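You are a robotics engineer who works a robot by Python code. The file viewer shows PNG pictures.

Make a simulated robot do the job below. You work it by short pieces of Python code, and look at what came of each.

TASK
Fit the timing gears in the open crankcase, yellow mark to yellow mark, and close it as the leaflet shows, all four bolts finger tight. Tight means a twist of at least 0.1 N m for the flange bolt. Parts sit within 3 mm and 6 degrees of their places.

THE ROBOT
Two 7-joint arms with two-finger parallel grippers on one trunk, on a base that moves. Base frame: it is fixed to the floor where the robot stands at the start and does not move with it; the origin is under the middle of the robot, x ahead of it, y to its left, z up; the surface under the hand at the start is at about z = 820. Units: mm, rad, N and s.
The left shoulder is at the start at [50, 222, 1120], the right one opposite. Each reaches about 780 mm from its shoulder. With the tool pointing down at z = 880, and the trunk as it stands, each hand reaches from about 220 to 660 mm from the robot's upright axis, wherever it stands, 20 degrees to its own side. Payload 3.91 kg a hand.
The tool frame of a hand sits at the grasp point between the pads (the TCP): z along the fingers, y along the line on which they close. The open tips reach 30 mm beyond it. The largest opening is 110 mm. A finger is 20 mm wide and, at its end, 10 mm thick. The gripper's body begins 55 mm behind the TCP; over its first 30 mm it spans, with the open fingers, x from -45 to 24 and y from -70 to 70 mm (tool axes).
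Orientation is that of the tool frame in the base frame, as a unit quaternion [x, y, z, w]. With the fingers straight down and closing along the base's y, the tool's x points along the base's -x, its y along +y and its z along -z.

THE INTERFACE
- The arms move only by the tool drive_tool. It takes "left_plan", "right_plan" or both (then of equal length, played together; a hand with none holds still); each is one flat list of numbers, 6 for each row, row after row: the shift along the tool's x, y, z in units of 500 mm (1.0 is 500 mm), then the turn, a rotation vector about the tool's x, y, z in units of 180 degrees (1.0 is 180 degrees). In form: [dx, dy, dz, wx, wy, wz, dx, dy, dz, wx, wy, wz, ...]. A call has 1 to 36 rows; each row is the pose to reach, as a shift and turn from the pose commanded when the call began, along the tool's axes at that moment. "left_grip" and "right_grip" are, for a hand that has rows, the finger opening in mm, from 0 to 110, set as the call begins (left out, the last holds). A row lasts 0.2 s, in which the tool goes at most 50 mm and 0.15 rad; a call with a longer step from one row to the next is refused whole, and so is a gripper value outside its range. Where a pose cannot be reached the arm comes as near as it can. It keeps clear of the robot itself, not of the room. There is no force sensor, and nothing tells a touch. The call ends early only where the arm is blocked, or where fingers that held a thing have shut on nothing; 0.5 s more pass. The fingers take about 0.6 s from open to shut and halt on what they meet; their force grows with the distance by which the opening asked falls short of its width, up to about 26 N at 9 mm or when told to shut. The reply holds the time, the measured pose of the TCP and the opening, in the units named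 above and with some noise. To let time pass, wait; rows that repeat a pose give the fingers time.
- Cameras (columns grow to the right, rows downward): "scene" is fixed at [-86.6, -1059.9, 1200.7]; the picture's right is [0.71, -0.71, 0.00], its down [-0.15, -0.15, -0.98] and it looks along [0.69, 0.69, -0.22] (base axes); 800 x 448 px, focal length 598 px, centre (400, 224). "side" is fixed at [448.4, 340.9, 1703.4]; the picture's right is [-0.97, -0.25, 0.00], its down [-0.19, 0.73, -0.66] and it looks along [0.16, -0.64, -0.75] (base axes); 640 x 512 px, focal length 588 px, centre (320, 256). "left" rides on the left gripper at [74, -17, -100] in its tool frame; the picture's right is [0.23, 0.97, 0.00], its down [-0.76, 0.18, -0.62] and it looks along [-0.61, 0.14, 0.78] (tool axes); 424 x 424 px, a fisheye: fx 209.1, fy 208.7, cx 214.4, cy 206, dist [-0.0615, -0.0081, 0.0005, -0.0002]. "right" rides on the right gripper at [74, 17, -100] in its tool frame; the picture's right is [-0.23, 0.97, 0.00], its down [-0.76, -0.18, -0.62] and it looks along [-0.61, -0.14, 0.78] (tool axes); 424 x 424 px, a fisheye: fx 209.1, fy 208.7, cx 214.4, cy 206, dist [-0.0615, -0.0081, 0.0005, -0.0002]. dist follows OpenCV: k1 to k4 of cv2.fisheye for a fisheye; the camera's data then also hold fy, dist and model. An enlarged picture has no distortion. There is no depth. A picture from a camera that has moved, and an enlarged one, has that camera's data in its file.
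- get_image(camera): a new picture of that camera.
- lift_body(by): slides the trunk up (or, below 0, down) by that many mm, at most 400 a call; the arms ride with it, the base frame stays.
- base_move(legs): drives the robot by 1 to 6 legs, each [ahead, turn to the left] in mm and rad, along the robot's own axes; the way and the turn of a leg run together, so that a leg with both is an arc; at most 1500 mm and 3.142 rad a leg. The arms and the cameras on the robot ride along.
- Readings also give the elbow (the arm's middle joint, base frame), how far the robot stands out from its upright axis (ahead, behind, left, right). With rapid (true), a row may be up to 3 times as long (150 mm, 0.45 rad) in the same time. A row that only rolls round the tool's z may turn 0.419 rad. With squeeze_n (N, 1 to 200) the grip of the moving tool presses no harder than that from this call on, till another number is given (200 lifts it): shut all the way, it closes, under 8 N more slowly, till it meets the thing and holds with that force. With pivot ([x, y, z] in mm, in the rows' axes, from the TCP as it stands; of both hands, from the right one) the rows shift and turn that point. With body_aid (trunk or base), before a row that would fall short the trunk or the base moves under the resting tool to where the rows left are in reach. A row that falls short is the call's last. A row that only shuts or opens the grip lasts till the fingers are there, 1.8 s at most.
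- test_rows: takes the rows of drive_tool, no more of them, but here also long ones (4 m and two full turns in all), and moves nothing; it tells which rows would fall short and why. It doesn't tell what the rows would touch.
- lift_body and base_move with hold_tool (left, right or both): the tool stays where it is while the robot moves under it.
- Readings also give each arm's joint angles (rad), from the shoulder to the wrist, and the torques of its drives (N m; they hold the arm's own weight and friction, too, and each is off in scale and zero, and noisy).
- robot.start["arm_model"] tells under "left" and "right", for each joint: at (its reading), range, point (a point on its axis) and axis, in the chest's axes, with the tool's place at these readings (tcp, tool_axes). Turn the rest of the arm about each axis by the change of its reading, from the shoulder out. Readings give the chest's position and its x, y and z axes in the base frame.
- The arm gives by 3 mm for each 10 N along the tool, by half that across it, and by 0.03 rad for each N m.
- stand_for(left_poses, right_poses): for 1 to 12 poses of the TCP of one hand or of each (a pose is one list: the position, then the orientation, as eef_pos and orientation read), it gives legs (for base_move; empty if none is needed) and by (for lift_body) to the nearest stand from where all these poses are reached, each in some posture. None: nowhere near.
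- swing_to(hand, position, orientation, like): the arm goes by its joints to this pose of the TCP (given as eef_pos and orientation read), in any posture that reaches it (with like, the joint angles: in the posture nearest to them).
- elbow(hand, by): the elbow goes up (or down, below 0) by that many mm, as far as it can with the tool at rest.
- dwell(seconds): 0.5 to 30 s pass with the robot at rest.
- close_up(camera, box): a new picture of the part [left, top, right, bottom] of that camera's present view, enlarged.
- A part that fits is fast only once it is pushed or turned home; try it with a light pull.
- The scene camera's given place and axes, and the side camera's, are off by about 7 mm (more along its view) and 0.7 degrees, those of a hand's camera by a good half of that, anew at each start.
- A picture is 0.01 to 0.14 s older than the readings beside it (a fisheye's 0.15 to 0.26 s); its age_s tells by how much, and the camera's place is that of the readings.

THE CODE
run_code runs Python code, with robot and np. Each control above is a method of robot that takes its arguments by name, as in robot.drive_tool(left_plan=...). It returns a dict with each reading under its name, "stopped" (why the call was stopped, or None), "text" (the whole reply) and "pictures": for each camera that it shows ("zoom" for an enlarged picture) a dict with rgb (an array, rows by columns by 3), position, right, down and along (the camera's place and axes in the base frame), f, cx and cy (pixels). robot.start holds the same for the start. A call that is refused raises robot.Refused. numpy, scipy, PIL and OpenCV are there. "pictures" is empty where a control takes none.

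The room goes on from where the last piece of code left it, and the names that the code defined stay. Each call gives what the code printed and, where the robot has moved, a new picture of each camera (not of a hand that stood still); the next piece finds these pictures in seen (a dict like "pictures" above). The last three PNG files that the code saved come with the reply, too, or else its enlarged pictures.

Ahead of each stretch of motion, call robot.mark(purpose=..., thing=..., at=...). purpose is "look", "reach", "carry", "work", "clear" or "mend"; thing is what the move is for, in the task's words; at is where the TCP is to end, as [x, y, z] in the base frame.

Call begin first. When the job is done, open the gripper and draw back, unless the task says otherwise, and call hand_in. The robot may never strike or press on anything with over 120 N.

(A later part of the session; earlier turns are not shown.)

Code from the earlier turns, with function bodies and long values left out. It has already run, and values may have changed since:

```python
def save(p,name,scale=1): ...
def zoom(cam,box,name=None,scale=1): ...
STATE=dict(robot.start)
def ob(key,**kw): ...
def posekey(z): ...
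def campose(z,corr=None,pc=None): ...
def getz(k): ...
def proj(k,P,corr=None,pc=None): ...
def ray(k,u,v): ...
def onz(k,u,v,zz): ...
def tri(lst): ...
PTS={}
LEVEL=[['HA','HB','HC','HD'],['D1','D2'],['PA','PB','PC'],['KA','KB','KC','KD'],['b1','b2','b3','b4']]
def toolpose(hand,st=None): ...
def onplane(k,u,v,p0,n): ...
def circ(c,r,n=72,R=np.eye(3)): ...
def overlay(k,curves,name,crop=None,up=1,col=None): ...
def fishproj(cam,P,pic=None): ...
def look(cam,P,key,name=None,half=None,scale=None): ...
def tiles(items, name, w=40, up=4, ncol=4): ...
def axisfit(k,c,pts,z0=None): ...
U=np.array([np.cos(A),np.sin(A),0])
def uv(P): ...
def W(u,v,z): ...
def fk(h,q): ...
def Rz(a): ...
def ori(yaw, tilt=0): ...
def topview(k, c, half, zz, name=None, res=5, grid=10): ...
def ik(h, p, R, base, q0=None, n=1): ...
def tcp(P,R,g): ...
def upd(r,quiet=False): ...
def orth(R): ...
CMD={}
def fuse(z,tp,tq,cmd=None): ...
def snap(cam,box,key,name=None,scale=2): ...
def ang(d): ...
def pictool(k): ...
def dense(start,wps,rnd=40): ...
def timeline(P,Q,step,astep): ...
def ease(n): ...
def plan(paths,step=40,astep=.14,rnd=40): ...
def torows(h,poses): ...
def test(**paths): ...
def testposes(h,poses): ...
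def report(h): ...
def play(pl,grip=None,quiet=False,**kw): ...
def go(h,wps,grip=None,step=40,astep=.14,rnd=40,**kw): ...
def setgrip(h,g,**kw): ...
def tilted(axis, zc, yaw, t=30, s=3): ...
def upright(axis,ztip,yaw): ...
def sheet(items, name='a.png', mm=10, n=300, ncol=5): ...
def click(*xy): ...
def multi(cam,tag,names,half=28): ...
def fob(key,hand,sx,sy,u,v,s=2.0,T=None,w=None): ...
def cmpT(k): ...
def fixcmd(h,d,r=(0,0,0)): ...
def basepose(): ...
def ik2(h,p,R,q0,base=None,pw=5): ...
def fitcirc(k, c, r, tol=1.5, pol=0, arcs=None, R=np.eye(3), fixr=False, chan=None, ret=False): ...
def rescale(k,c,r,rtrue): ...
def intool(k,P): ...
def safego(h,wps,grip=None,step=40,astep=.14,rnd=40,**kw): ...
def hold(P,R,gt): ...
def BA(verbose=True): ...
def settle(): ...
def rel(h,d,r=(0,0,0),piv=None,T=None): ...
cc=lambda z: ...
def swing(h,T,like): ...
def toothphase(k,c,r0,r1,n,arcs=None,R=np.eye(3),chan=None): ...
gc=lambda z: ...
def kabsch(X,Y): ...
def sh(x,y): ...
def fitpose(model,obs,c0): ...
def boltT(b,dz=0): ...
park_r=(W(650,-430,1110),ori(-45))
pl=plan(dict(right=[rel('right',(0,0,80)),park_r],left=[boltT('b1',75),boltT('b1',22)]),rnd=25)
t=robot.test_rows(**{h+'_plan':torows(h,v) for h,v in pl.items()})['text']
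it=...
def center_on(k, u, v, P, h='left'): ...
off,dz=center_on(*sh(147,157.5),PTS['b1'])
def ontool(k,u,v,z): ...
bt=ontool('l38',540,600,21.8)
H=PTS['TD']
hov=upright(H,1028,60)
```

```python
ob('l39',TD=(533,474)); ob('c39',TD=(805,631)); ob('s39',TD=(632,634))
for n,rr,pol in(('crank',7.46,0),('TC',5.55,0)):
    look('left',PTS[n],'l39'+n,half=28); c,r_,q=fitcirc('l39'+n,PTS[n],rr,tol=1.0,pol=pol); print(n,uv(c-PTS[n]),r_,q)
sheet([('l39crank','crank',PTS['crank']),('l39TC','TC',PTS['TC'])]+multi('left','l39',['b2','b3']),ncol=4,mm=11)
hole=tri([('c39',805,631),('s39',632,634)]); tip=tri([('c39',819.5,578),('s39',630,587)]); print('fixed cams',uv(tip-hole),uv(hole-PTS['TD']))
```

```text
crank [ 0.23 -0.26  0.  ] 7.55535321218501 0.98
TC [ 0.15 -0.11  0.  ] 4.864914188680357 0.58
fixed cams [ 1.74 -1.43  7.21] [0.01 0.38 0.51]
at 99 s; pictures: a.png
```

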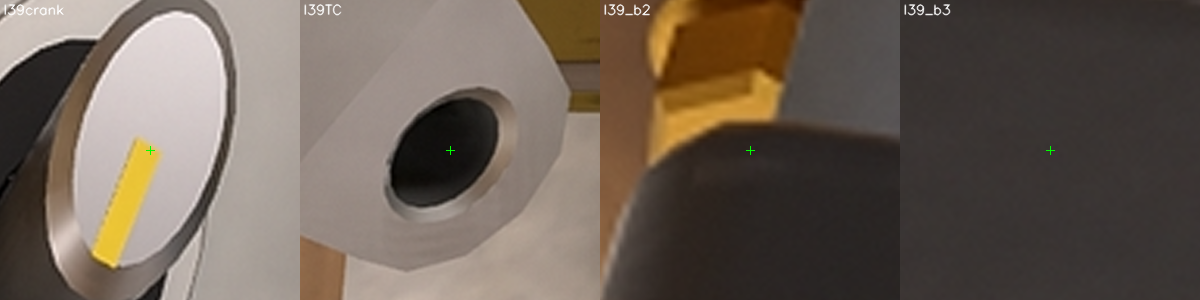

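```python
click((149,145),(450,155)); LEVEL.append(['TA','TB','TC','TD'])
BA(['TA','TB','TC','TD','HA','HB','HC','HD','b2','b3','b4']); cmpT('l39')
H=PTS['TD']
tip=tri([('c39',819.5,578),('s39',630,587),('l39',508,500)]); head=tri([('c39',797,172),('l39',515,833)]); fl=tri([('c39',806,248),('l39',522,745)])
print(uv(tip-H),uv(head-H),uv(fl-H)); print(intool('l39',tip),intool('l39',head),intool('l39',fl))
overlay('c39',[circ(head,6.5),circ(fl,8.8),np.array([H,H+[0,0,70]])],'a.png',crop=(640,100,980,680),up=1.6)
overlay('l39',[circ(head,6.5),circ(fl,8.8),circ(tip,4)],'b.png',crop=(350,380,750,950),up=1.6)
```

```text
scene [ 3.49  6.22 -0.2 ] [0.58 0.26 0.21]
side [2.28 2.97 2.61] [-0.16  0.39 -0.14]
left [1.82 0.94 1.71] [-0.16  0.53  0.06]
right [ 0.98  1.34 -0.24] [0.16 0.39 0.08]
{'HA': [608.55, -183.49, 944.43], 'HB': [483.39, -183.83, 944.45], 'HC': [482.87, -12.56, 944.39], 'HD': [608.23, -12.26, 944.42], 'TA': [608.26, -184.18, 973.88], 'TB': [482.93, -184.39, 973.89], 'TC': [482.78, -12.7, 973.95], 'TD': [608.23, -12.7, 973.93], 'b2': [765.41, 157.58, 878.54], 'b3': [765.31, 197.52, 878.54], 'b4': [765.13, 237.47, 878.58]}
cost 120.9 252 FP [ 9.8   0.85 30.  ]
l39 pic-cmd [1.59 0.03 0.6 ] [ 0.1  -0.06  0.23] read-cmd [ 1.84 -0.12  0.89]
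[ 1.74 -1.27  7.57] [ 0.59 -0.79 61.38] [ 0.55 -1.85 51.55]
[ 1.06 -0.74 77.1 ] [ 1.1   0.48 23.29] [ 2.06 -0.01 33.12]
at 99 s; pictures: a.png, b.png
```

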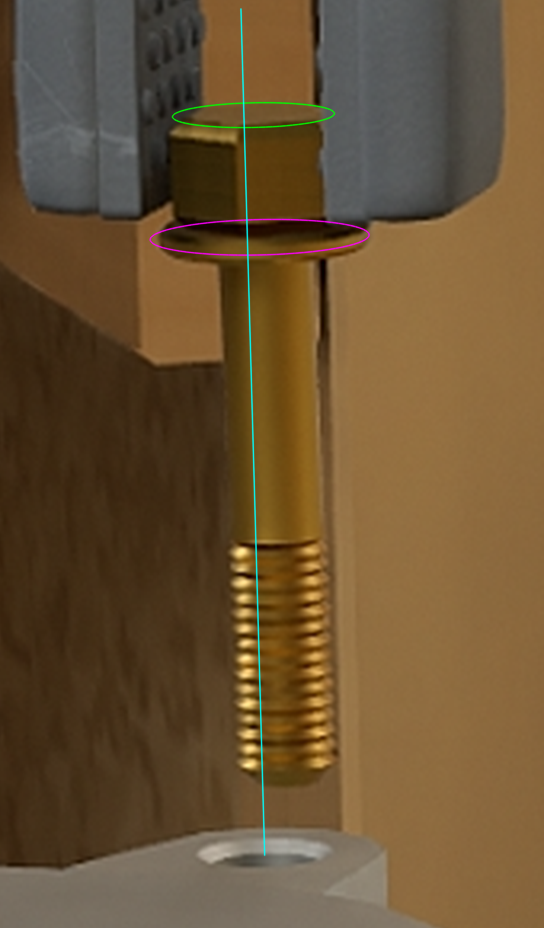

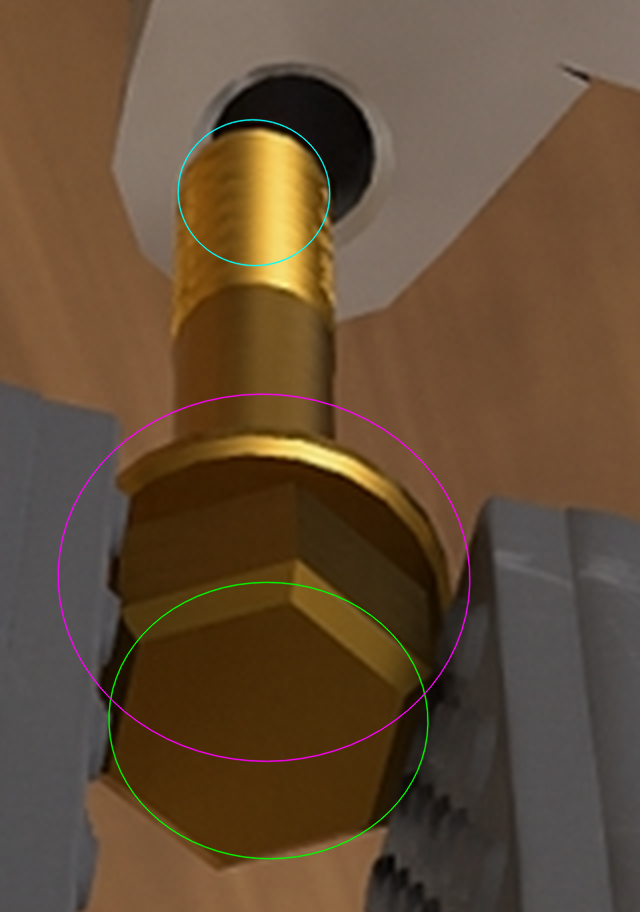

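```python
fixcmd('left',(1.6,0,.5))
T1=rel('left',(-1.5,1.3,-1.5))
play({'left':[T1]+[rel('left',(0,0,-x),T=T1) for x in (2,4,7,12,19,26,31,34,36)]})
def vline(k,H,zs,name,half=(110,230),up=2.5,zc=15):
    c=proj(k,H+[0,0,zc]); overlay(k,[np.array([H+[0,0,z]-U*13,H+[0,0,z]-U*10]) for z in zs]+[np.array([H+[0,0,z]+U*13,H+[0,0,z]+U*10]) for z in zs],name,crop=(c[0]-half[0]*2,c[1]-half[1],c[0]+half[0]*2,c[1]+half[1]),up=up,col=(0,255,0))
look('scene',H+[0,0,15],'c40',half=60); vline('c40',H,range(0,40,5),'a.png',up=2)
```

```text
left t 100.9 at [ 607.18   -9.88 1021.2 ] err [-1.09  1.66  0.2 ] [ 0.08 -0.09  0.17] w 13.9 
   q [ 1.95  0.32 -1.71  1.74  1.93 -1.51  2.4 ] tau [ 7.93  1.74  6.28 -1.12 -0.02  0.12  0.1 ]
at 101 s; pictures: scene, left, side, a.png
```

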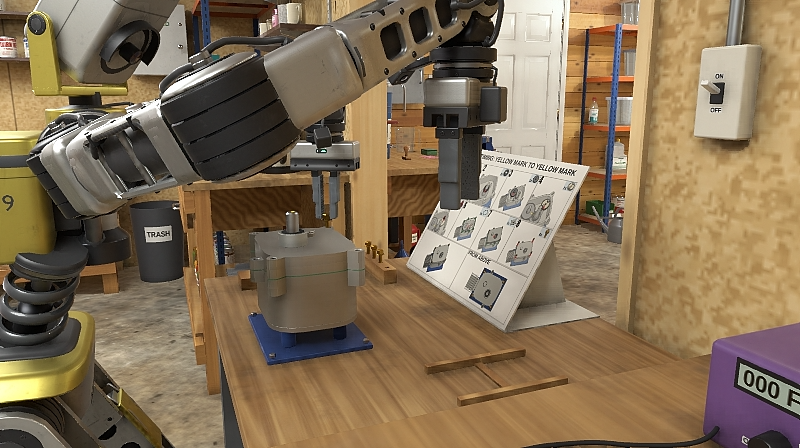

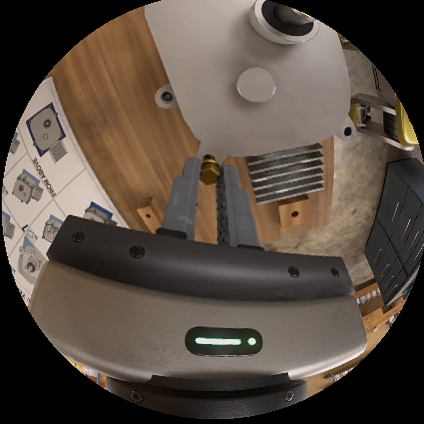

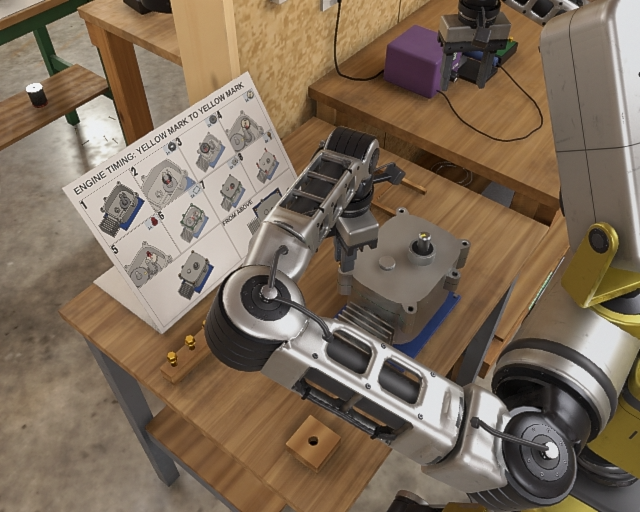

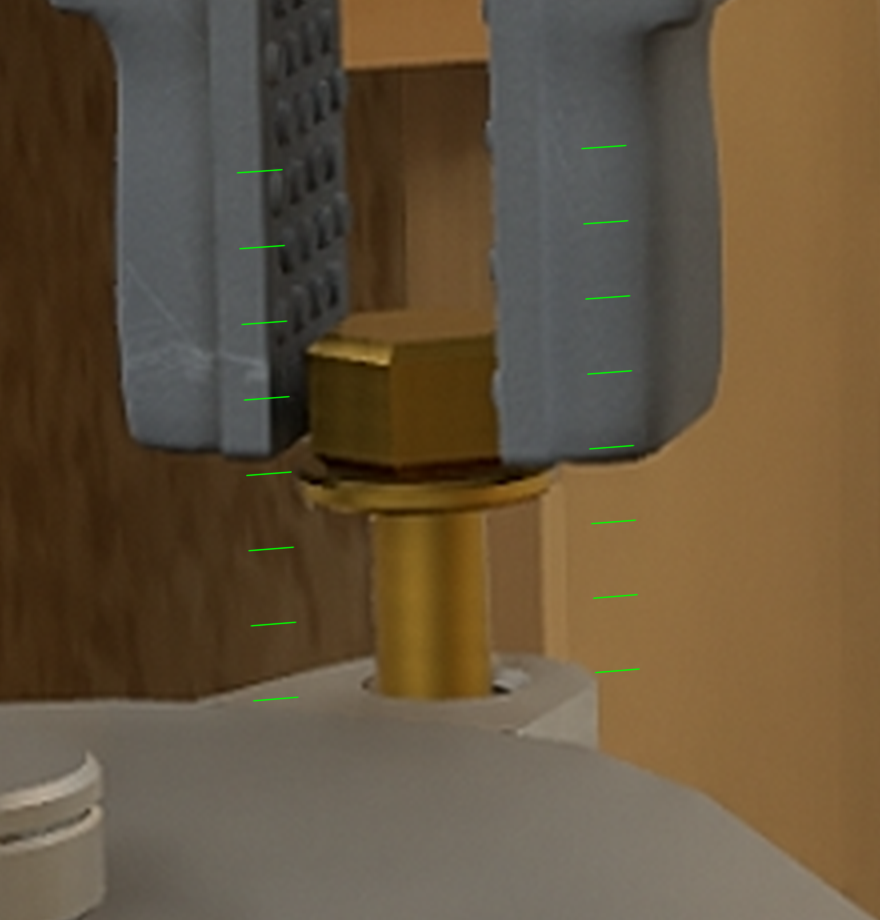

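```python
import inspect
print(CMD['left'][0], uv(CMD['left'][0]))
print(STATE.keys())
```

```text
[ 552.33 -255.06 1021.  ] [ 608.27  -11.54 1021.  ]
dict_keys(['stopped', 'text', 't', 'left_eef_pos', 'left_orientation', 'left_gripper_width', 'left_joint angles', 'left_joint torques', 'left_elbow', 'right_eef_pos', 'right_orientation', 'right_gripper_width', 'right_joint angles', 'right_joint torques', 'right_elbow', 'trunk travel left (down, up)', 'robot x, y, heading', 'stands out', 'chest position', 'chest axes', 'pictures', 'arm_model', "left joints allow a turn about the tool's z of", "right joints allow a turn about the tool's z of", 'right hand out of reach, approached as far as the arm can'])
at 101 s; pictures: none, as the robot has not moved
```

```python
H=PTS['TD']
look('scene',H+[0,0,15],'d0',half=60); vline('d0',H,[0,5,10,15,20,25,30],'d0.png',up=2)
look('side',H+[0,0,15],'d0s',name='d0s.png',half=55)
look('left',H+[0,0,15],'d0l',name='d0l.png',half=45)
print(STATE['text'])
```

```text
t: 100.9
left_eef_pos: [552.0, -253.1, 1021.2]
left_orientation: [-0.313, 0.95, 0.0, 0.001]
left_gripper_width: 13.9
left_joint angles: [1.953, 0.323, -1.709, 1.735, 1.925, -1.506, 2.398]
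left_joint torques: [7.93, 1.74, 6.28, -1.12, -0.02, 0.12, 0.1]
left_elbow: [587.8, 32.7, 1222.8]
right_eef_pos: [418.8, -655.9, 1111.6]
right_orientation: [0.564, 0.826, -0.002, -0.001]
right_gripper_width: 59.4
right_joint angles: [2.032, 1.148, -1.578, 1.517, 1.744, -1.995, 1.215]
right_joint torques: [10.71, -3.39, 5.3, -0.7, -0.03, -0.08, -0.01]
right_elbow: [157.3, -637.8, 1181.1]
left joints allow a turn about the tool's z of: [5.411, -1.222]
trunk travel left (down, up): [-360.0, 122.0]
robot x, y, heading: [179.4, -123.7, -0.387]
stands out: [481.0, 293.0, 354.0, 543.0]
chest position: [179.2, -123.3, 1118.2]
chest axes: [[0.9263, -0.3768, 0.0], [0.3768, 0.9263, 0.0], [0.0, 0.0, 1.0]]
at 101 s; pictures: d0.png, d0s.png, d0l.png
```

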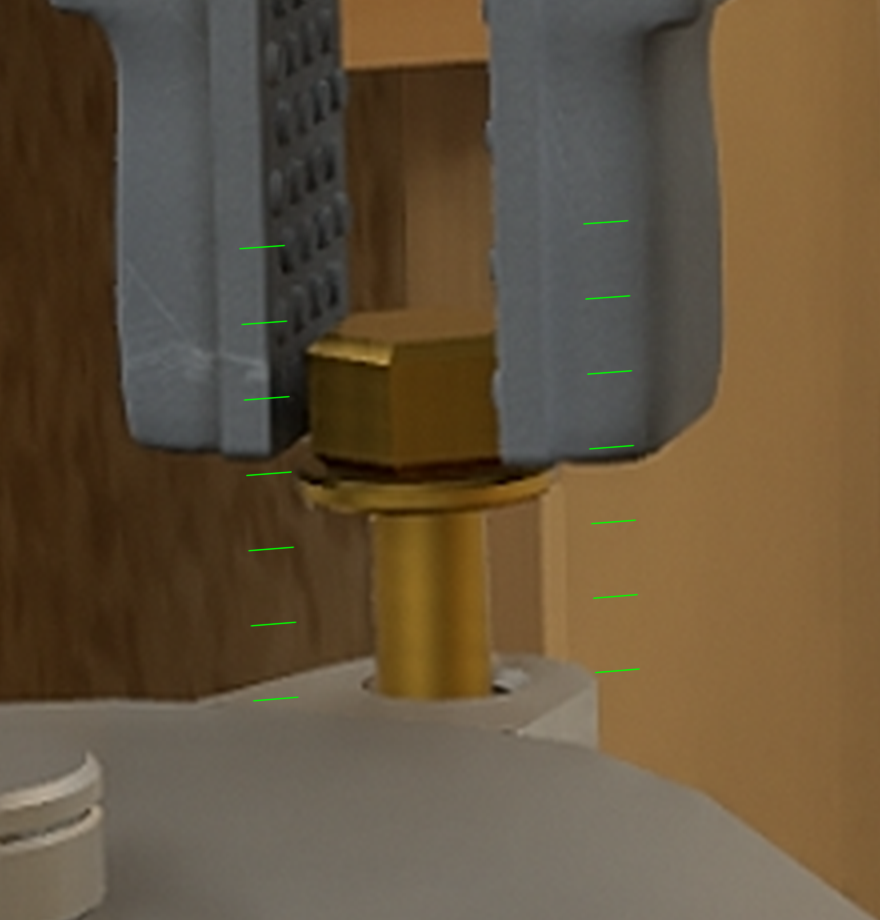

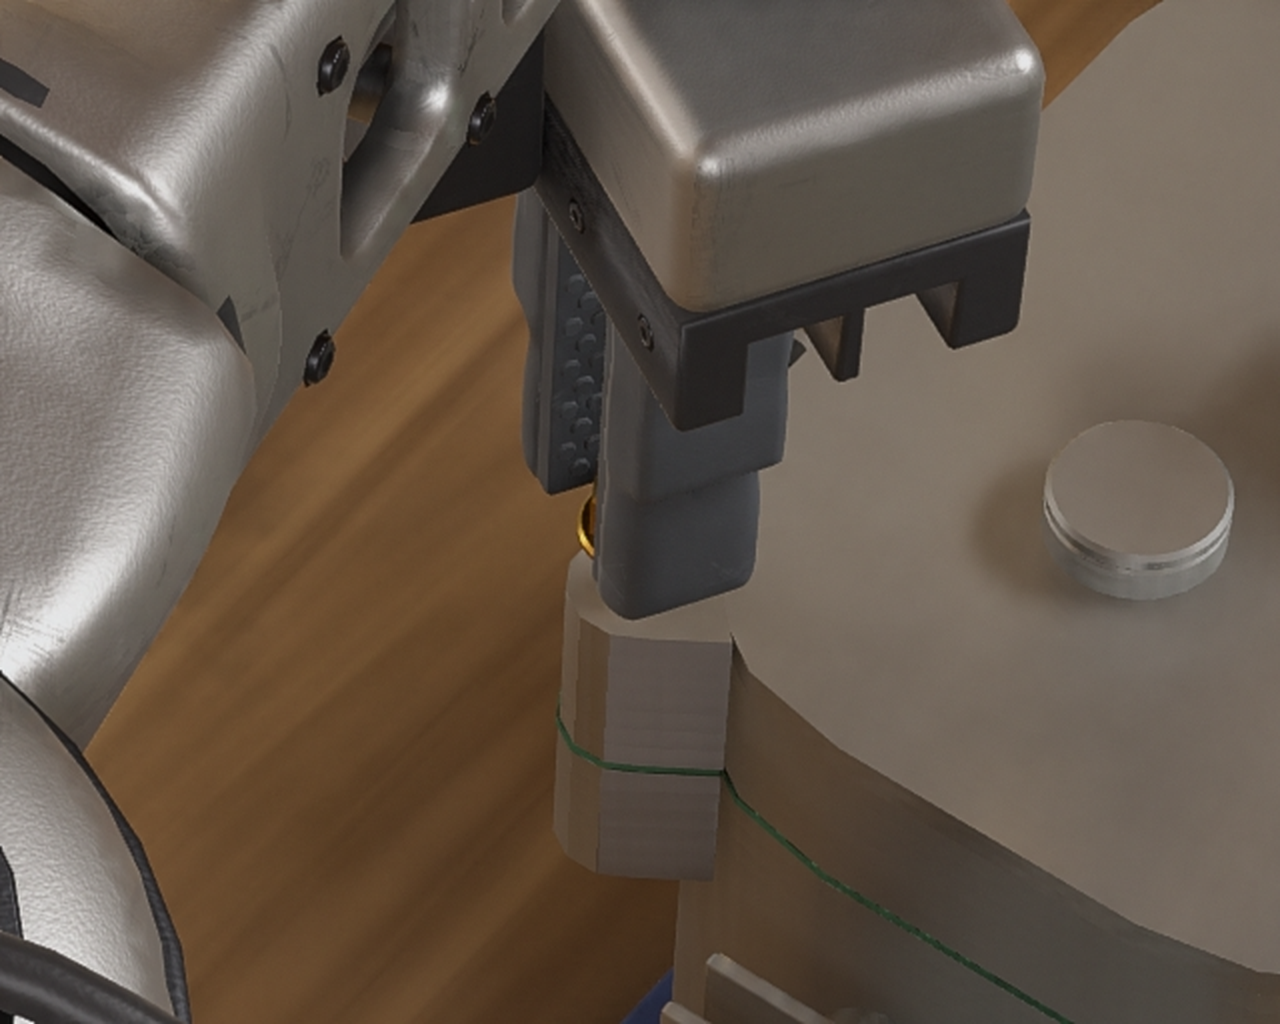

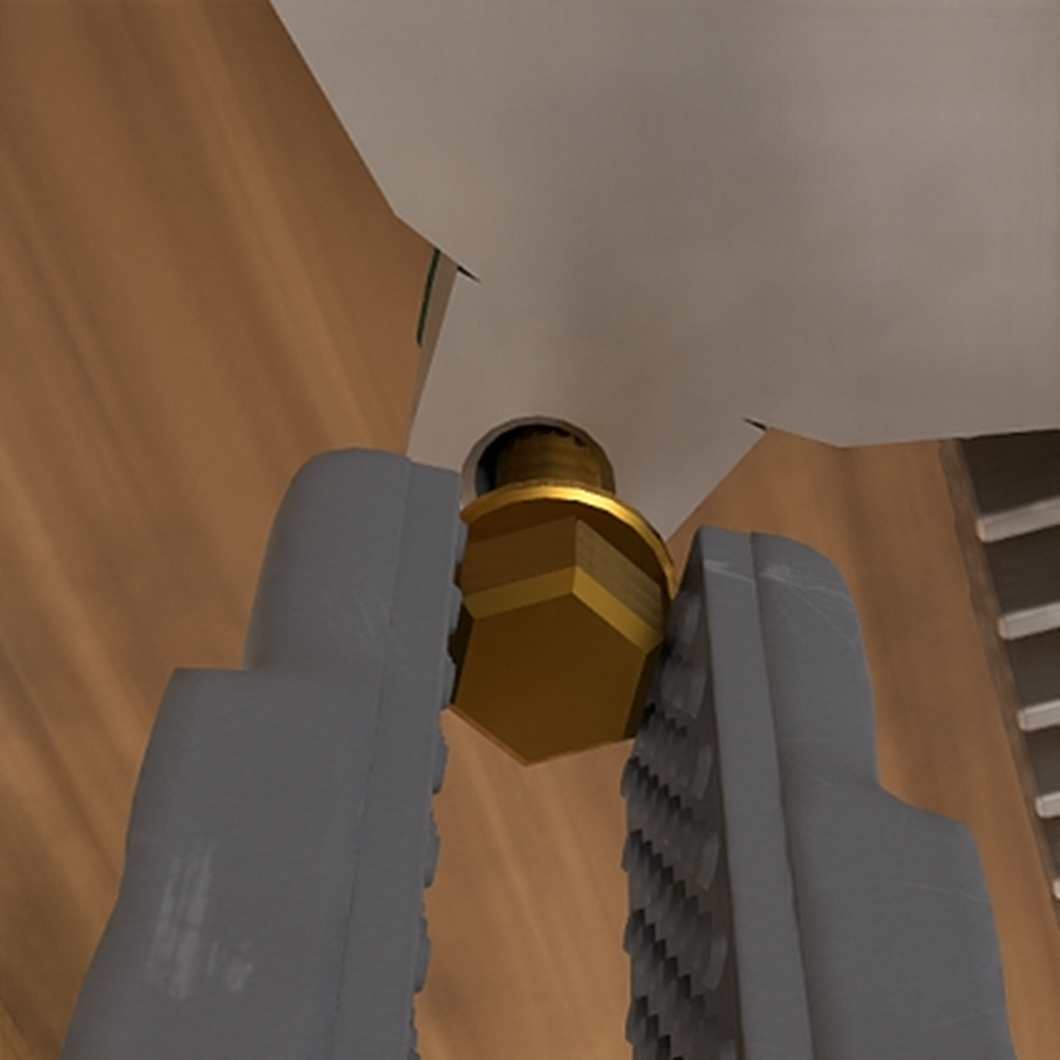

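```python
tgt=rel('left',(0.5,0,-5))
robot.mark(purpose="carry",thing="flange bolt",at=[float(x) for x in tgt[0]])
play({'left':[rel('left',(0.3,0,-2)),rel('left',(0.5,0,-4)),tgt]})
look('scene',H+[0,0,15],'d1',half=60); vline('d1',H,[0,5,10,15,20,25,30],'d1.png',up=2)
```

```text
left t 101.8 at [ 607.06  -11.35 1016.  ] err [-1.71  0.19  0.  ] [ 0.08 -0.09  0.17] w 13.9 
   q [ 1.95  0.32 -1.71  1.74  1.92 -1.5   2.4 ] tau [ 8.39  1.74  6.31 -1.39 -0.06  0.11  0.12]
at 102 s; pictures: scene, left, side, d1.png
```

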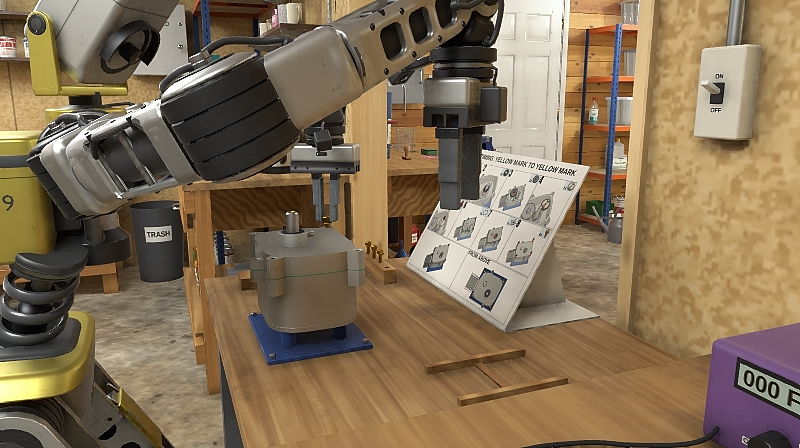

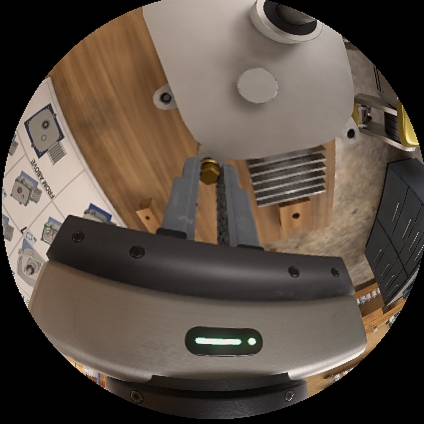

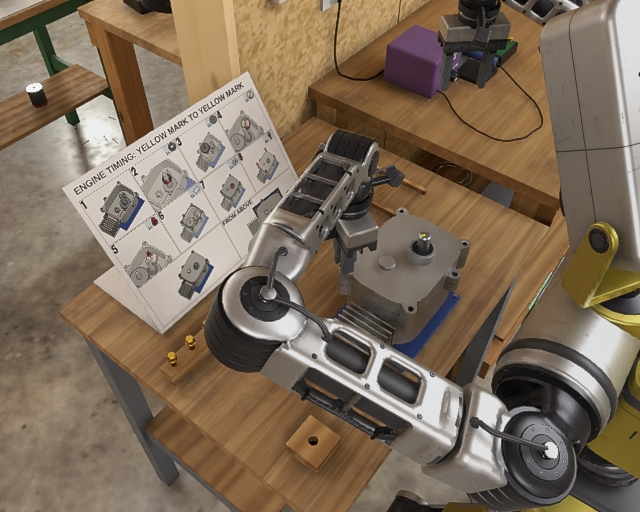

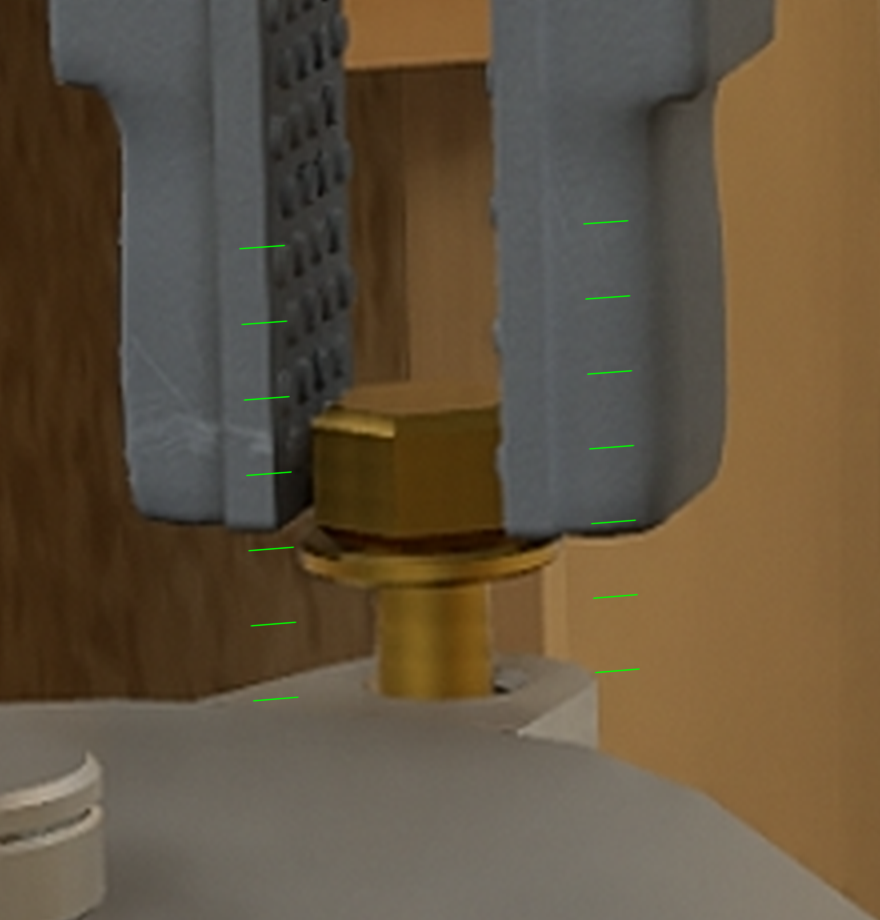

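```python
tgt=rel('left',(0.2,0,-4))
robot.mark(purpose="carry",thing="flange bolt",at=[float(x) for x in tgt[0]])
play({'left':[rel('left',(0.1,0,-2)),tgt]})
look('scene',H+[0,0,15],'d2',half=60); vline('d2',H,[0,5,10,15,20,25,30],'d2.png',up=2)
```

```text
left t 102.5 at [ 608.32  -11.23 1014.  ] err [-0.65  0.31  2.  ] [ 0.07 -0.25  0.17] w 13.9 
   q [ 1.94  0.32 -1.72  1.74  1.91 -1.49  2.4 ] tau [ 6.8   0.99  5.09 -0.44  0.47 -0.1   0.18]
at 103 s; pictures: scene, side, d2.png
```

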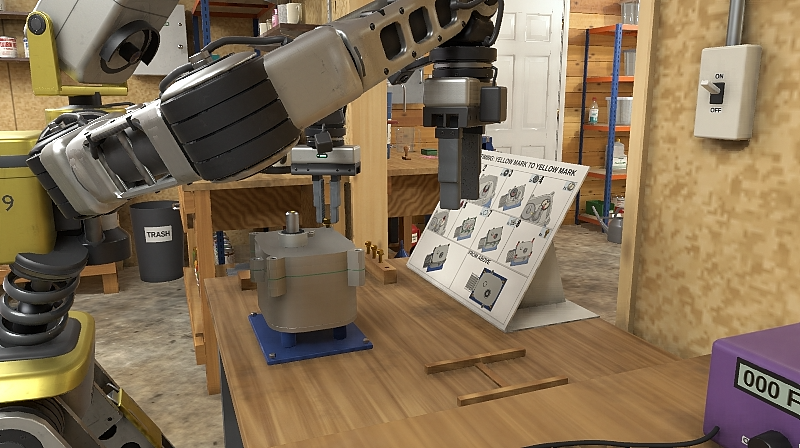

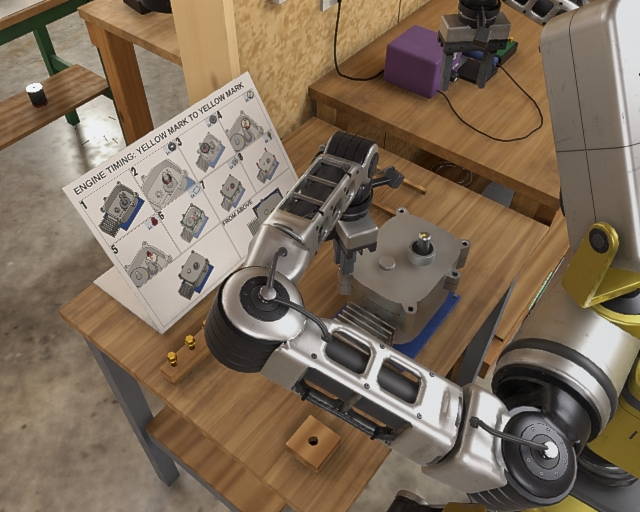

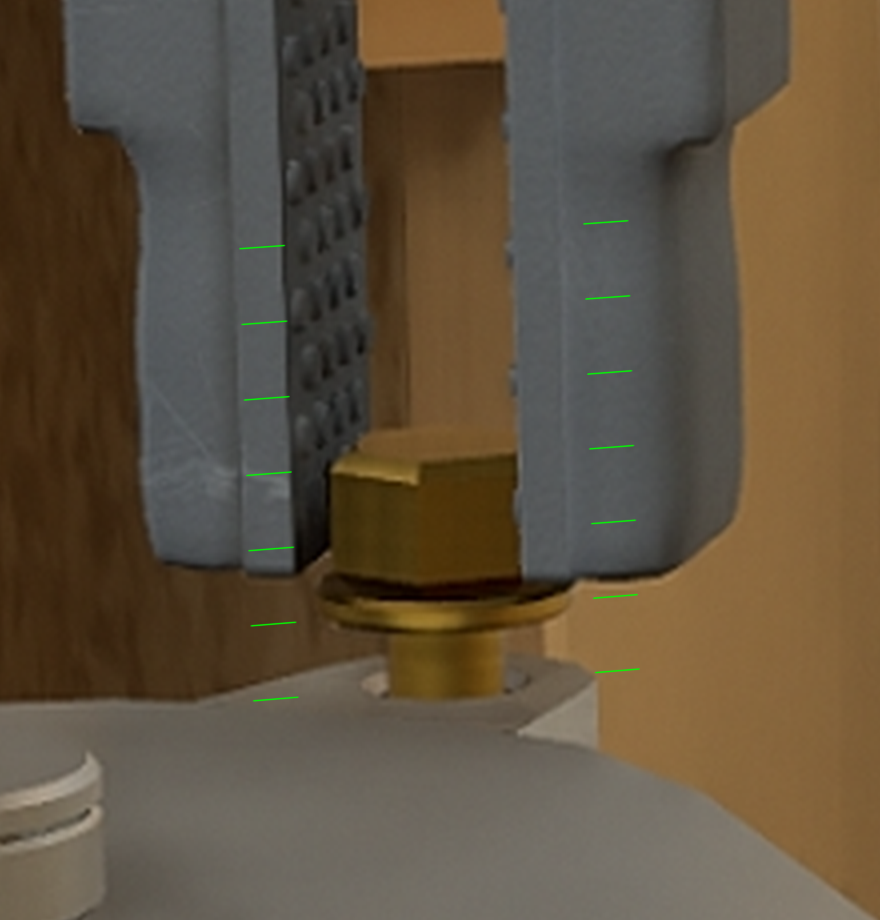

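```python
def yawof(h='left'):
    x=uv(CMD[h][1][:,0]); return np.degrees(np.arctan2(-x[1],-x[0]))
def easefrac(L):
    n=1
    while ease(n).sum()<L: n+=1
    s=np.cumsum(ease(n)); return s/s[-1]
def rollrows(deg,dz,off=(0,0),astep=.38,h='left'):
    # deg>0: clockwise from above
    s=easefrac(abs(np.radians(deg))/astep)
    return [rel(h,(0,0,dz*f),(0,0,-deg*f),piv=np.array([off[0],off[1],0.])) for f in s]
print(ease(10), yawof())
rows=rollrows(300,-1.04,(0.9,0),astep=.33)
print(len(rows)); testposes('left',rows)
robot.mark(purpose="work",thing="flange bolt",at=[float(x) for x in rows[-1][0]])
try:
    play({'left':rows})
except robot.Refused as e:
    print('refused',e)
look('scene',H+[0,0,15],'d3',half=60); vline('d3',H,[0,5,10,15,20,25,30],'d3.png',up=2)
```

```text
[0.4  0.8  1.   1.   1.   1.   1.   1.   0.67 0.33] 60.000000000001
18
every row is in reach
left t 106.4 at [ 607.41  -10.65 1012.7 ] err [-0.66  0.89  1.74] [-0.14 -0.44 -0.14] w 13.8 
   q [ 1.67  0.33 -1.41  1.75  1.69 -1.74 -2.77] tau [ 7.82  0.92  5.26 -0.26  0.3  -0.9   0.06]
at 106 s; pictures: scene, left, side, d3.png
```

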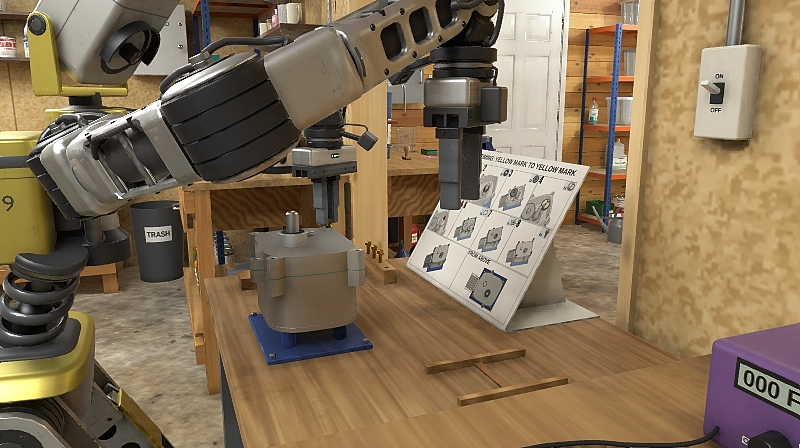

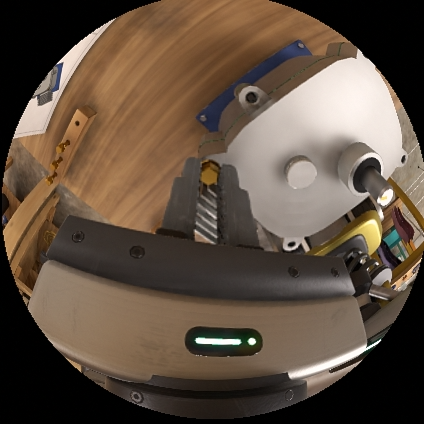

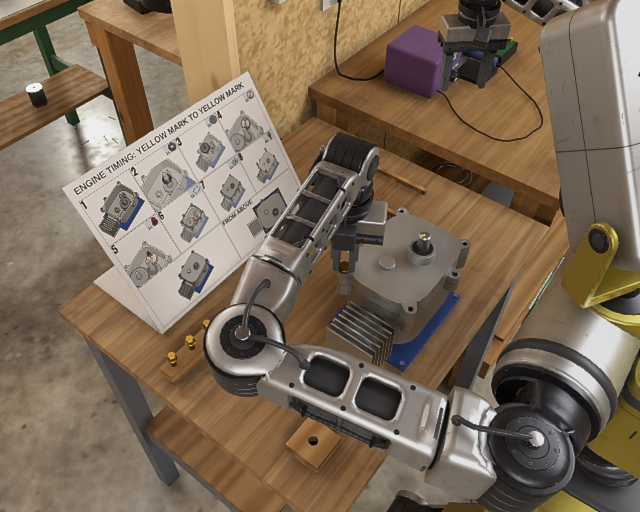

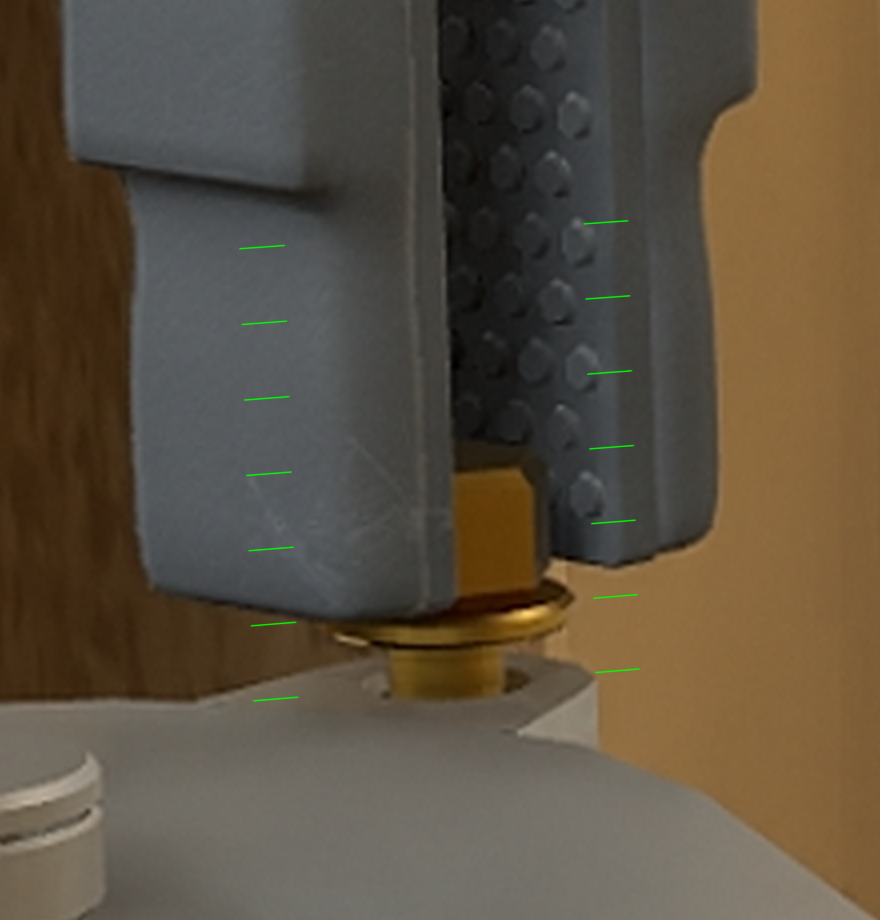

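```python
def backrows(deg,P,astep=.38,h='left'):
    s=easefrac(abs(np.radians(deg))/astep); d=uv(P-CMD[h][0])
    return [rel(h,(d[0]*f,d[1]*f,d[2]*min(1,4*f)),(0,0,deg*f)) for f in s]
AX=W(608.4,-12.3,1012.0)
robot.mark(purpose="work",thing="flange bolt",at=[float(x) for x in AX])
rows=backrows(360,AX); testposes('left',rows)
t=robot.test_rows(left_plan=torows('left',rows))['text']
if 'every row' in t:
    setgrip('left',24)
    play({'left':rows})
    look('scene',H+[0,0,15],'d4',half=60); vline('d4',H,[0,5,10,15,20,25,30],'d4.png',up=2)
    look('left',H+[0,0,15],'d4l',name='d4l.png',half=45)
    print(STATE["left joints allow a turn about the tool's z of"])
```

```text
every row is in reach
left t 107.0 at [ 606.47   -9.75 1010.1 ] err [-1.6   1.79 -0.86] [ 0.11 -0.04 -0.3 ] w 23.2 
   q [ 1.67  0.33 -1.41  1.75  1.69 -1.75 -2.78] tau [ 8.68  0.42  6.38 -0.94 -0.03 -0.05  0.18]
left t 111.6 at [ 606.97  -11.39 1010.8 ] err [-1.43  0.91 -1.2 ] [ 0.08 -0.51  0.43] w 23.2 
   q [ 2.5   0.02 -2.4   1.75  2.61 -0.97  3.03] tau [ 6.85  4.78  3.28 -3.34 -0.05  0.01  0.04]
[6.283, -0.175]
at 112 s; pictures: scene, left, side, d4.png, d4l.png
```

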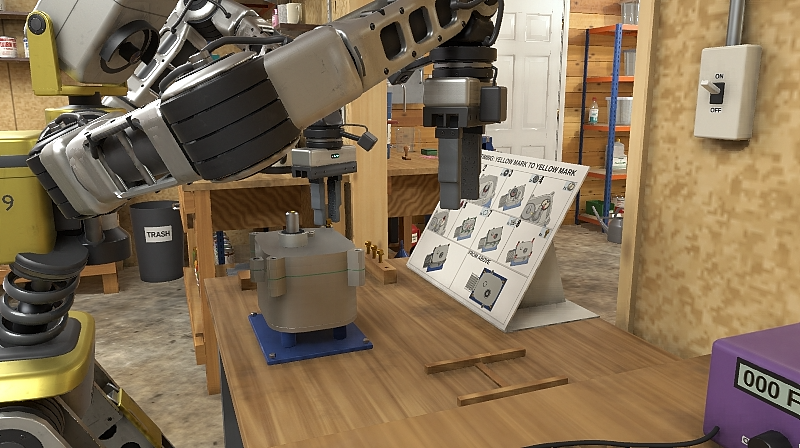

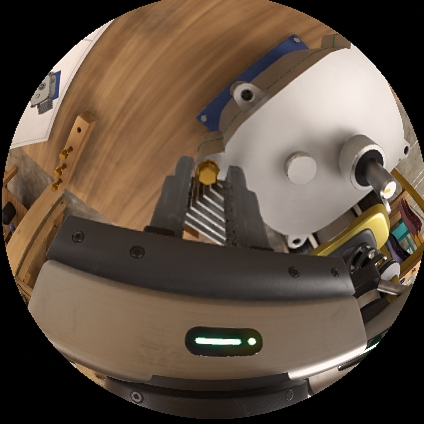

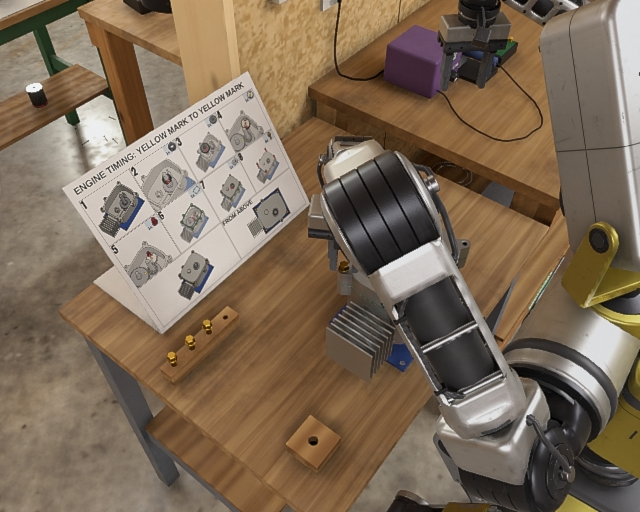

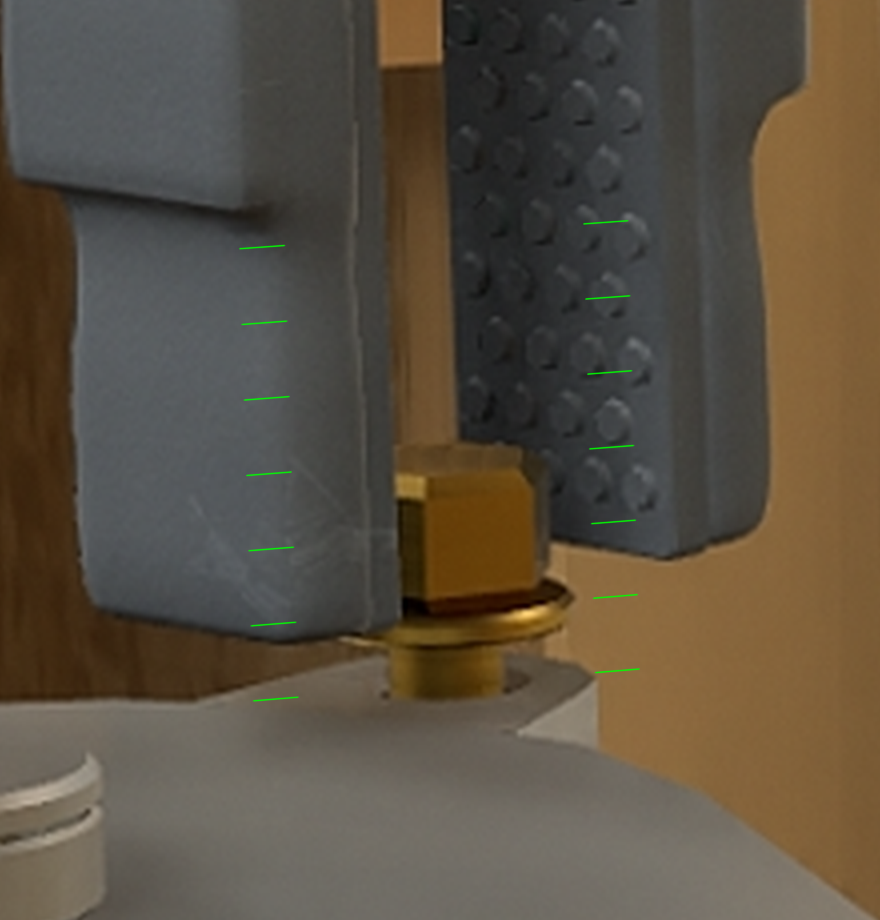

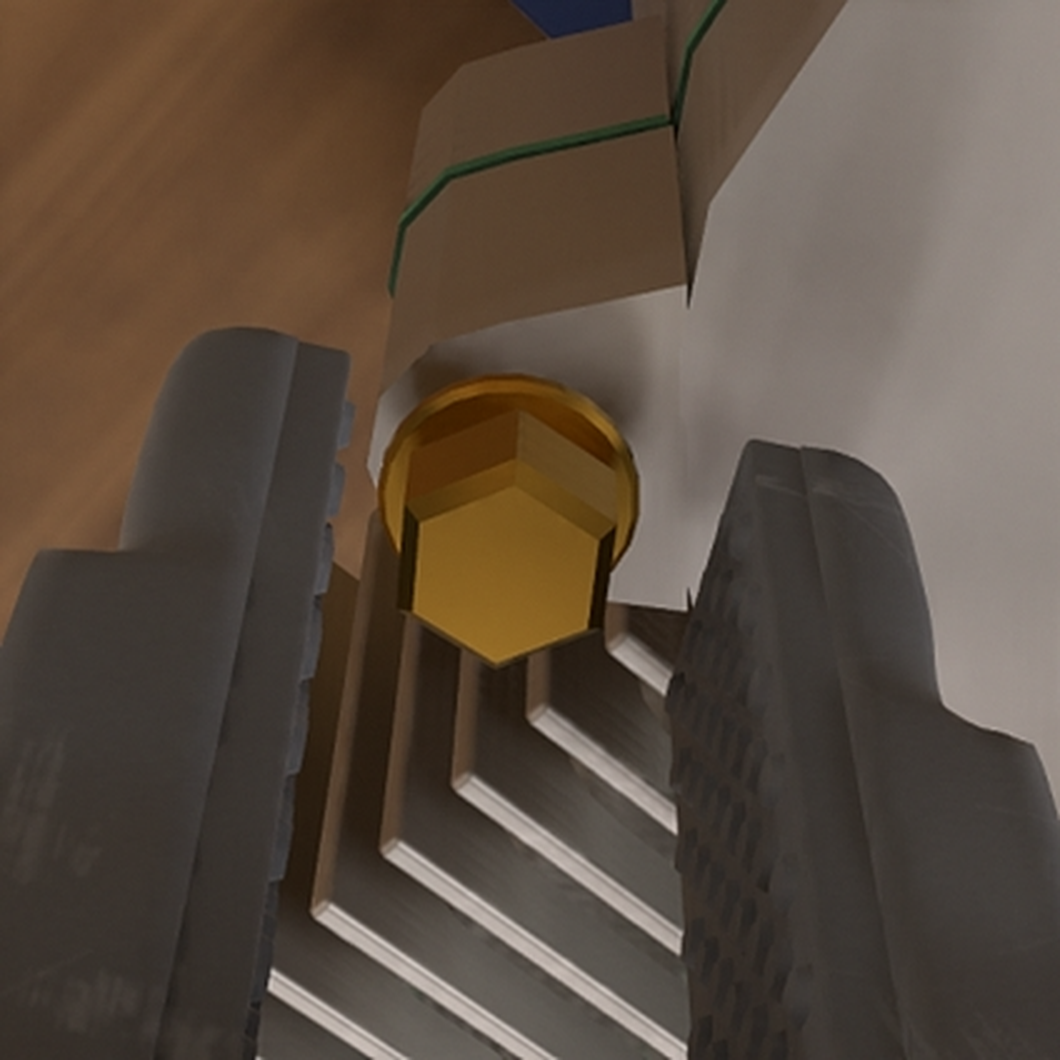

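```python
look('left',H+[0,0,15],'d5l',name='d5l.png',half=45)
print([ (j['range']) for j in robot.start['arm_model']['left']['joints']] if 'joints' in robot.start['arm_model']['left'] else robot.start['arm_model']['left'])
```

```text
{'at': [2.29144, 0.02932, -1.36502, 1.17408, 2.20837, -1.99753, 1.36555], 'range': [[-1.15192, 2.96706], [-0.40143, 2.56563], [-2.56563, 2.56563], [0.03491, 2.51327], [-2.86234, 2.86234], [-2.00713, 2.00713], [-3.00197, 3.00197]], 'point': [[50.0, 157.8, 0.0], [50.0, 222.2, 0.0], [117.1, 224.9, 58.9], [271.2, 211.4, 199.8], [303.1, 137.4, 248.7], [339.5, -37.1, 329.8], [339.5, -37.1, 274.8]], 'axis': [[0.0, -1.0, 0.0], [-0.6599, 0.0, 0.7514], [-0.751, -0.0294, -0.6596], [0.6505, -0.2043, -0.7315], [-0.1857, 0.8911, -0.414], [-0.979, -0.204, 0.0001], [0.0001, 0.0002, 1.0]], 'slides': [False, False, False, False, False, False, False], 'tcp': [339.5, -37.2, 139.8], 'tool_axes': [[-1.0, -0.0002, 0.0001], [-0.0002, 1.0, -0.0002], [-0.0001, -0.0002, -1.0]]}
at 112 s; pictures: d5l.png
```

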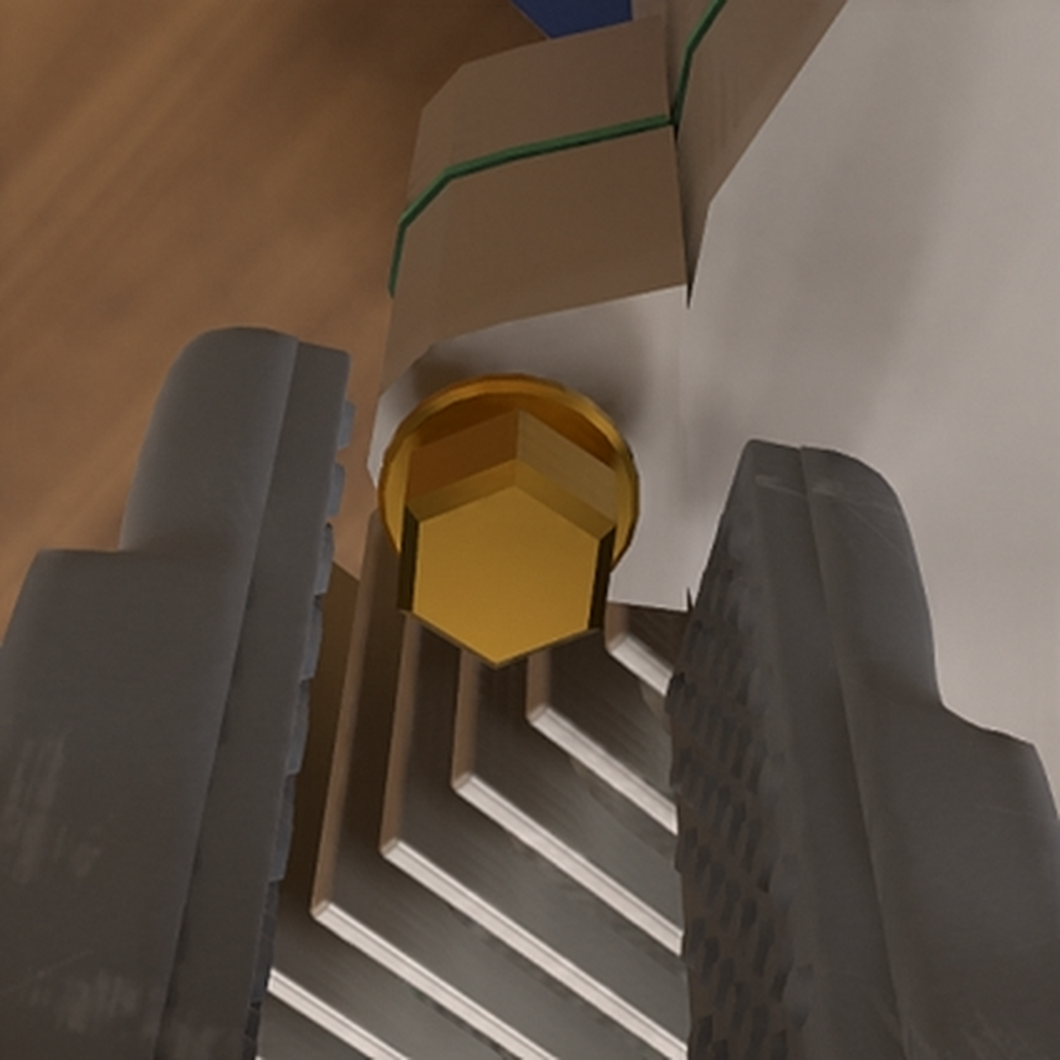

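```python
print(ontool('d5l',506,572,22.8), ontool('d0l',553,677,23))
rows=rollrows(326,-326/360*1.25,astep=.36)
t=robot.test_rows(left_plan=torows('left',rows))['text']; print(t)
robot.mark(purpose="work",thing="flange bolt",at=[float(x) for x in rows[-1][0]])
if 'every row' in t:
    setgrip('left',0)
    look('scene',H+[0,0,15],'d5',half=60); vline('d5',H,[0,5,10,15,20,25,30],'d5.png',up=2)
    if 12.5<STATE['left_gripper_width']<15:
        play({'left':rows})
        look('scene',H+[0,0,15],'d6',half=60); vline('d6',H,[0,5,10,15,20,25,30],'d6.png',up=2)
        look('left',H+[0,0,15],'d6l',name='d6l.png',half=45)
```

```text
[ 1.15 -0.96 22.8 ] [ 0.95  0.14 23.  ]
every row is in reach
left t 112.2 at [ 607.46  -12.27 1011.  ] err [-0.94  0.03 -1.  ] [ 0.33 -0.11  0.27] w 13.6 
   q [ 2.5   0.02 -2.39  1.74  2.61 -0.98  3.02] tau [ 7.27  3.26  3.74 -3.11  0.25  0.06  0.1 ]
left t 116.2 at [ 608.53  -13.22 1010.1 ] err [ 0.13 -0.92 -0.77] [-0.   -0.23 -0.2 ] w 11.9 
   q [ 1.82  0.33 -1.59  1.75  1.81 -1.59 -2.21] tau [ 8.39  0.57  6.09 -0.83  0.4  -0.52  0.03]
at 116 s; pictures: scene, left, side, d5.png, d6.png, d6l.png
```

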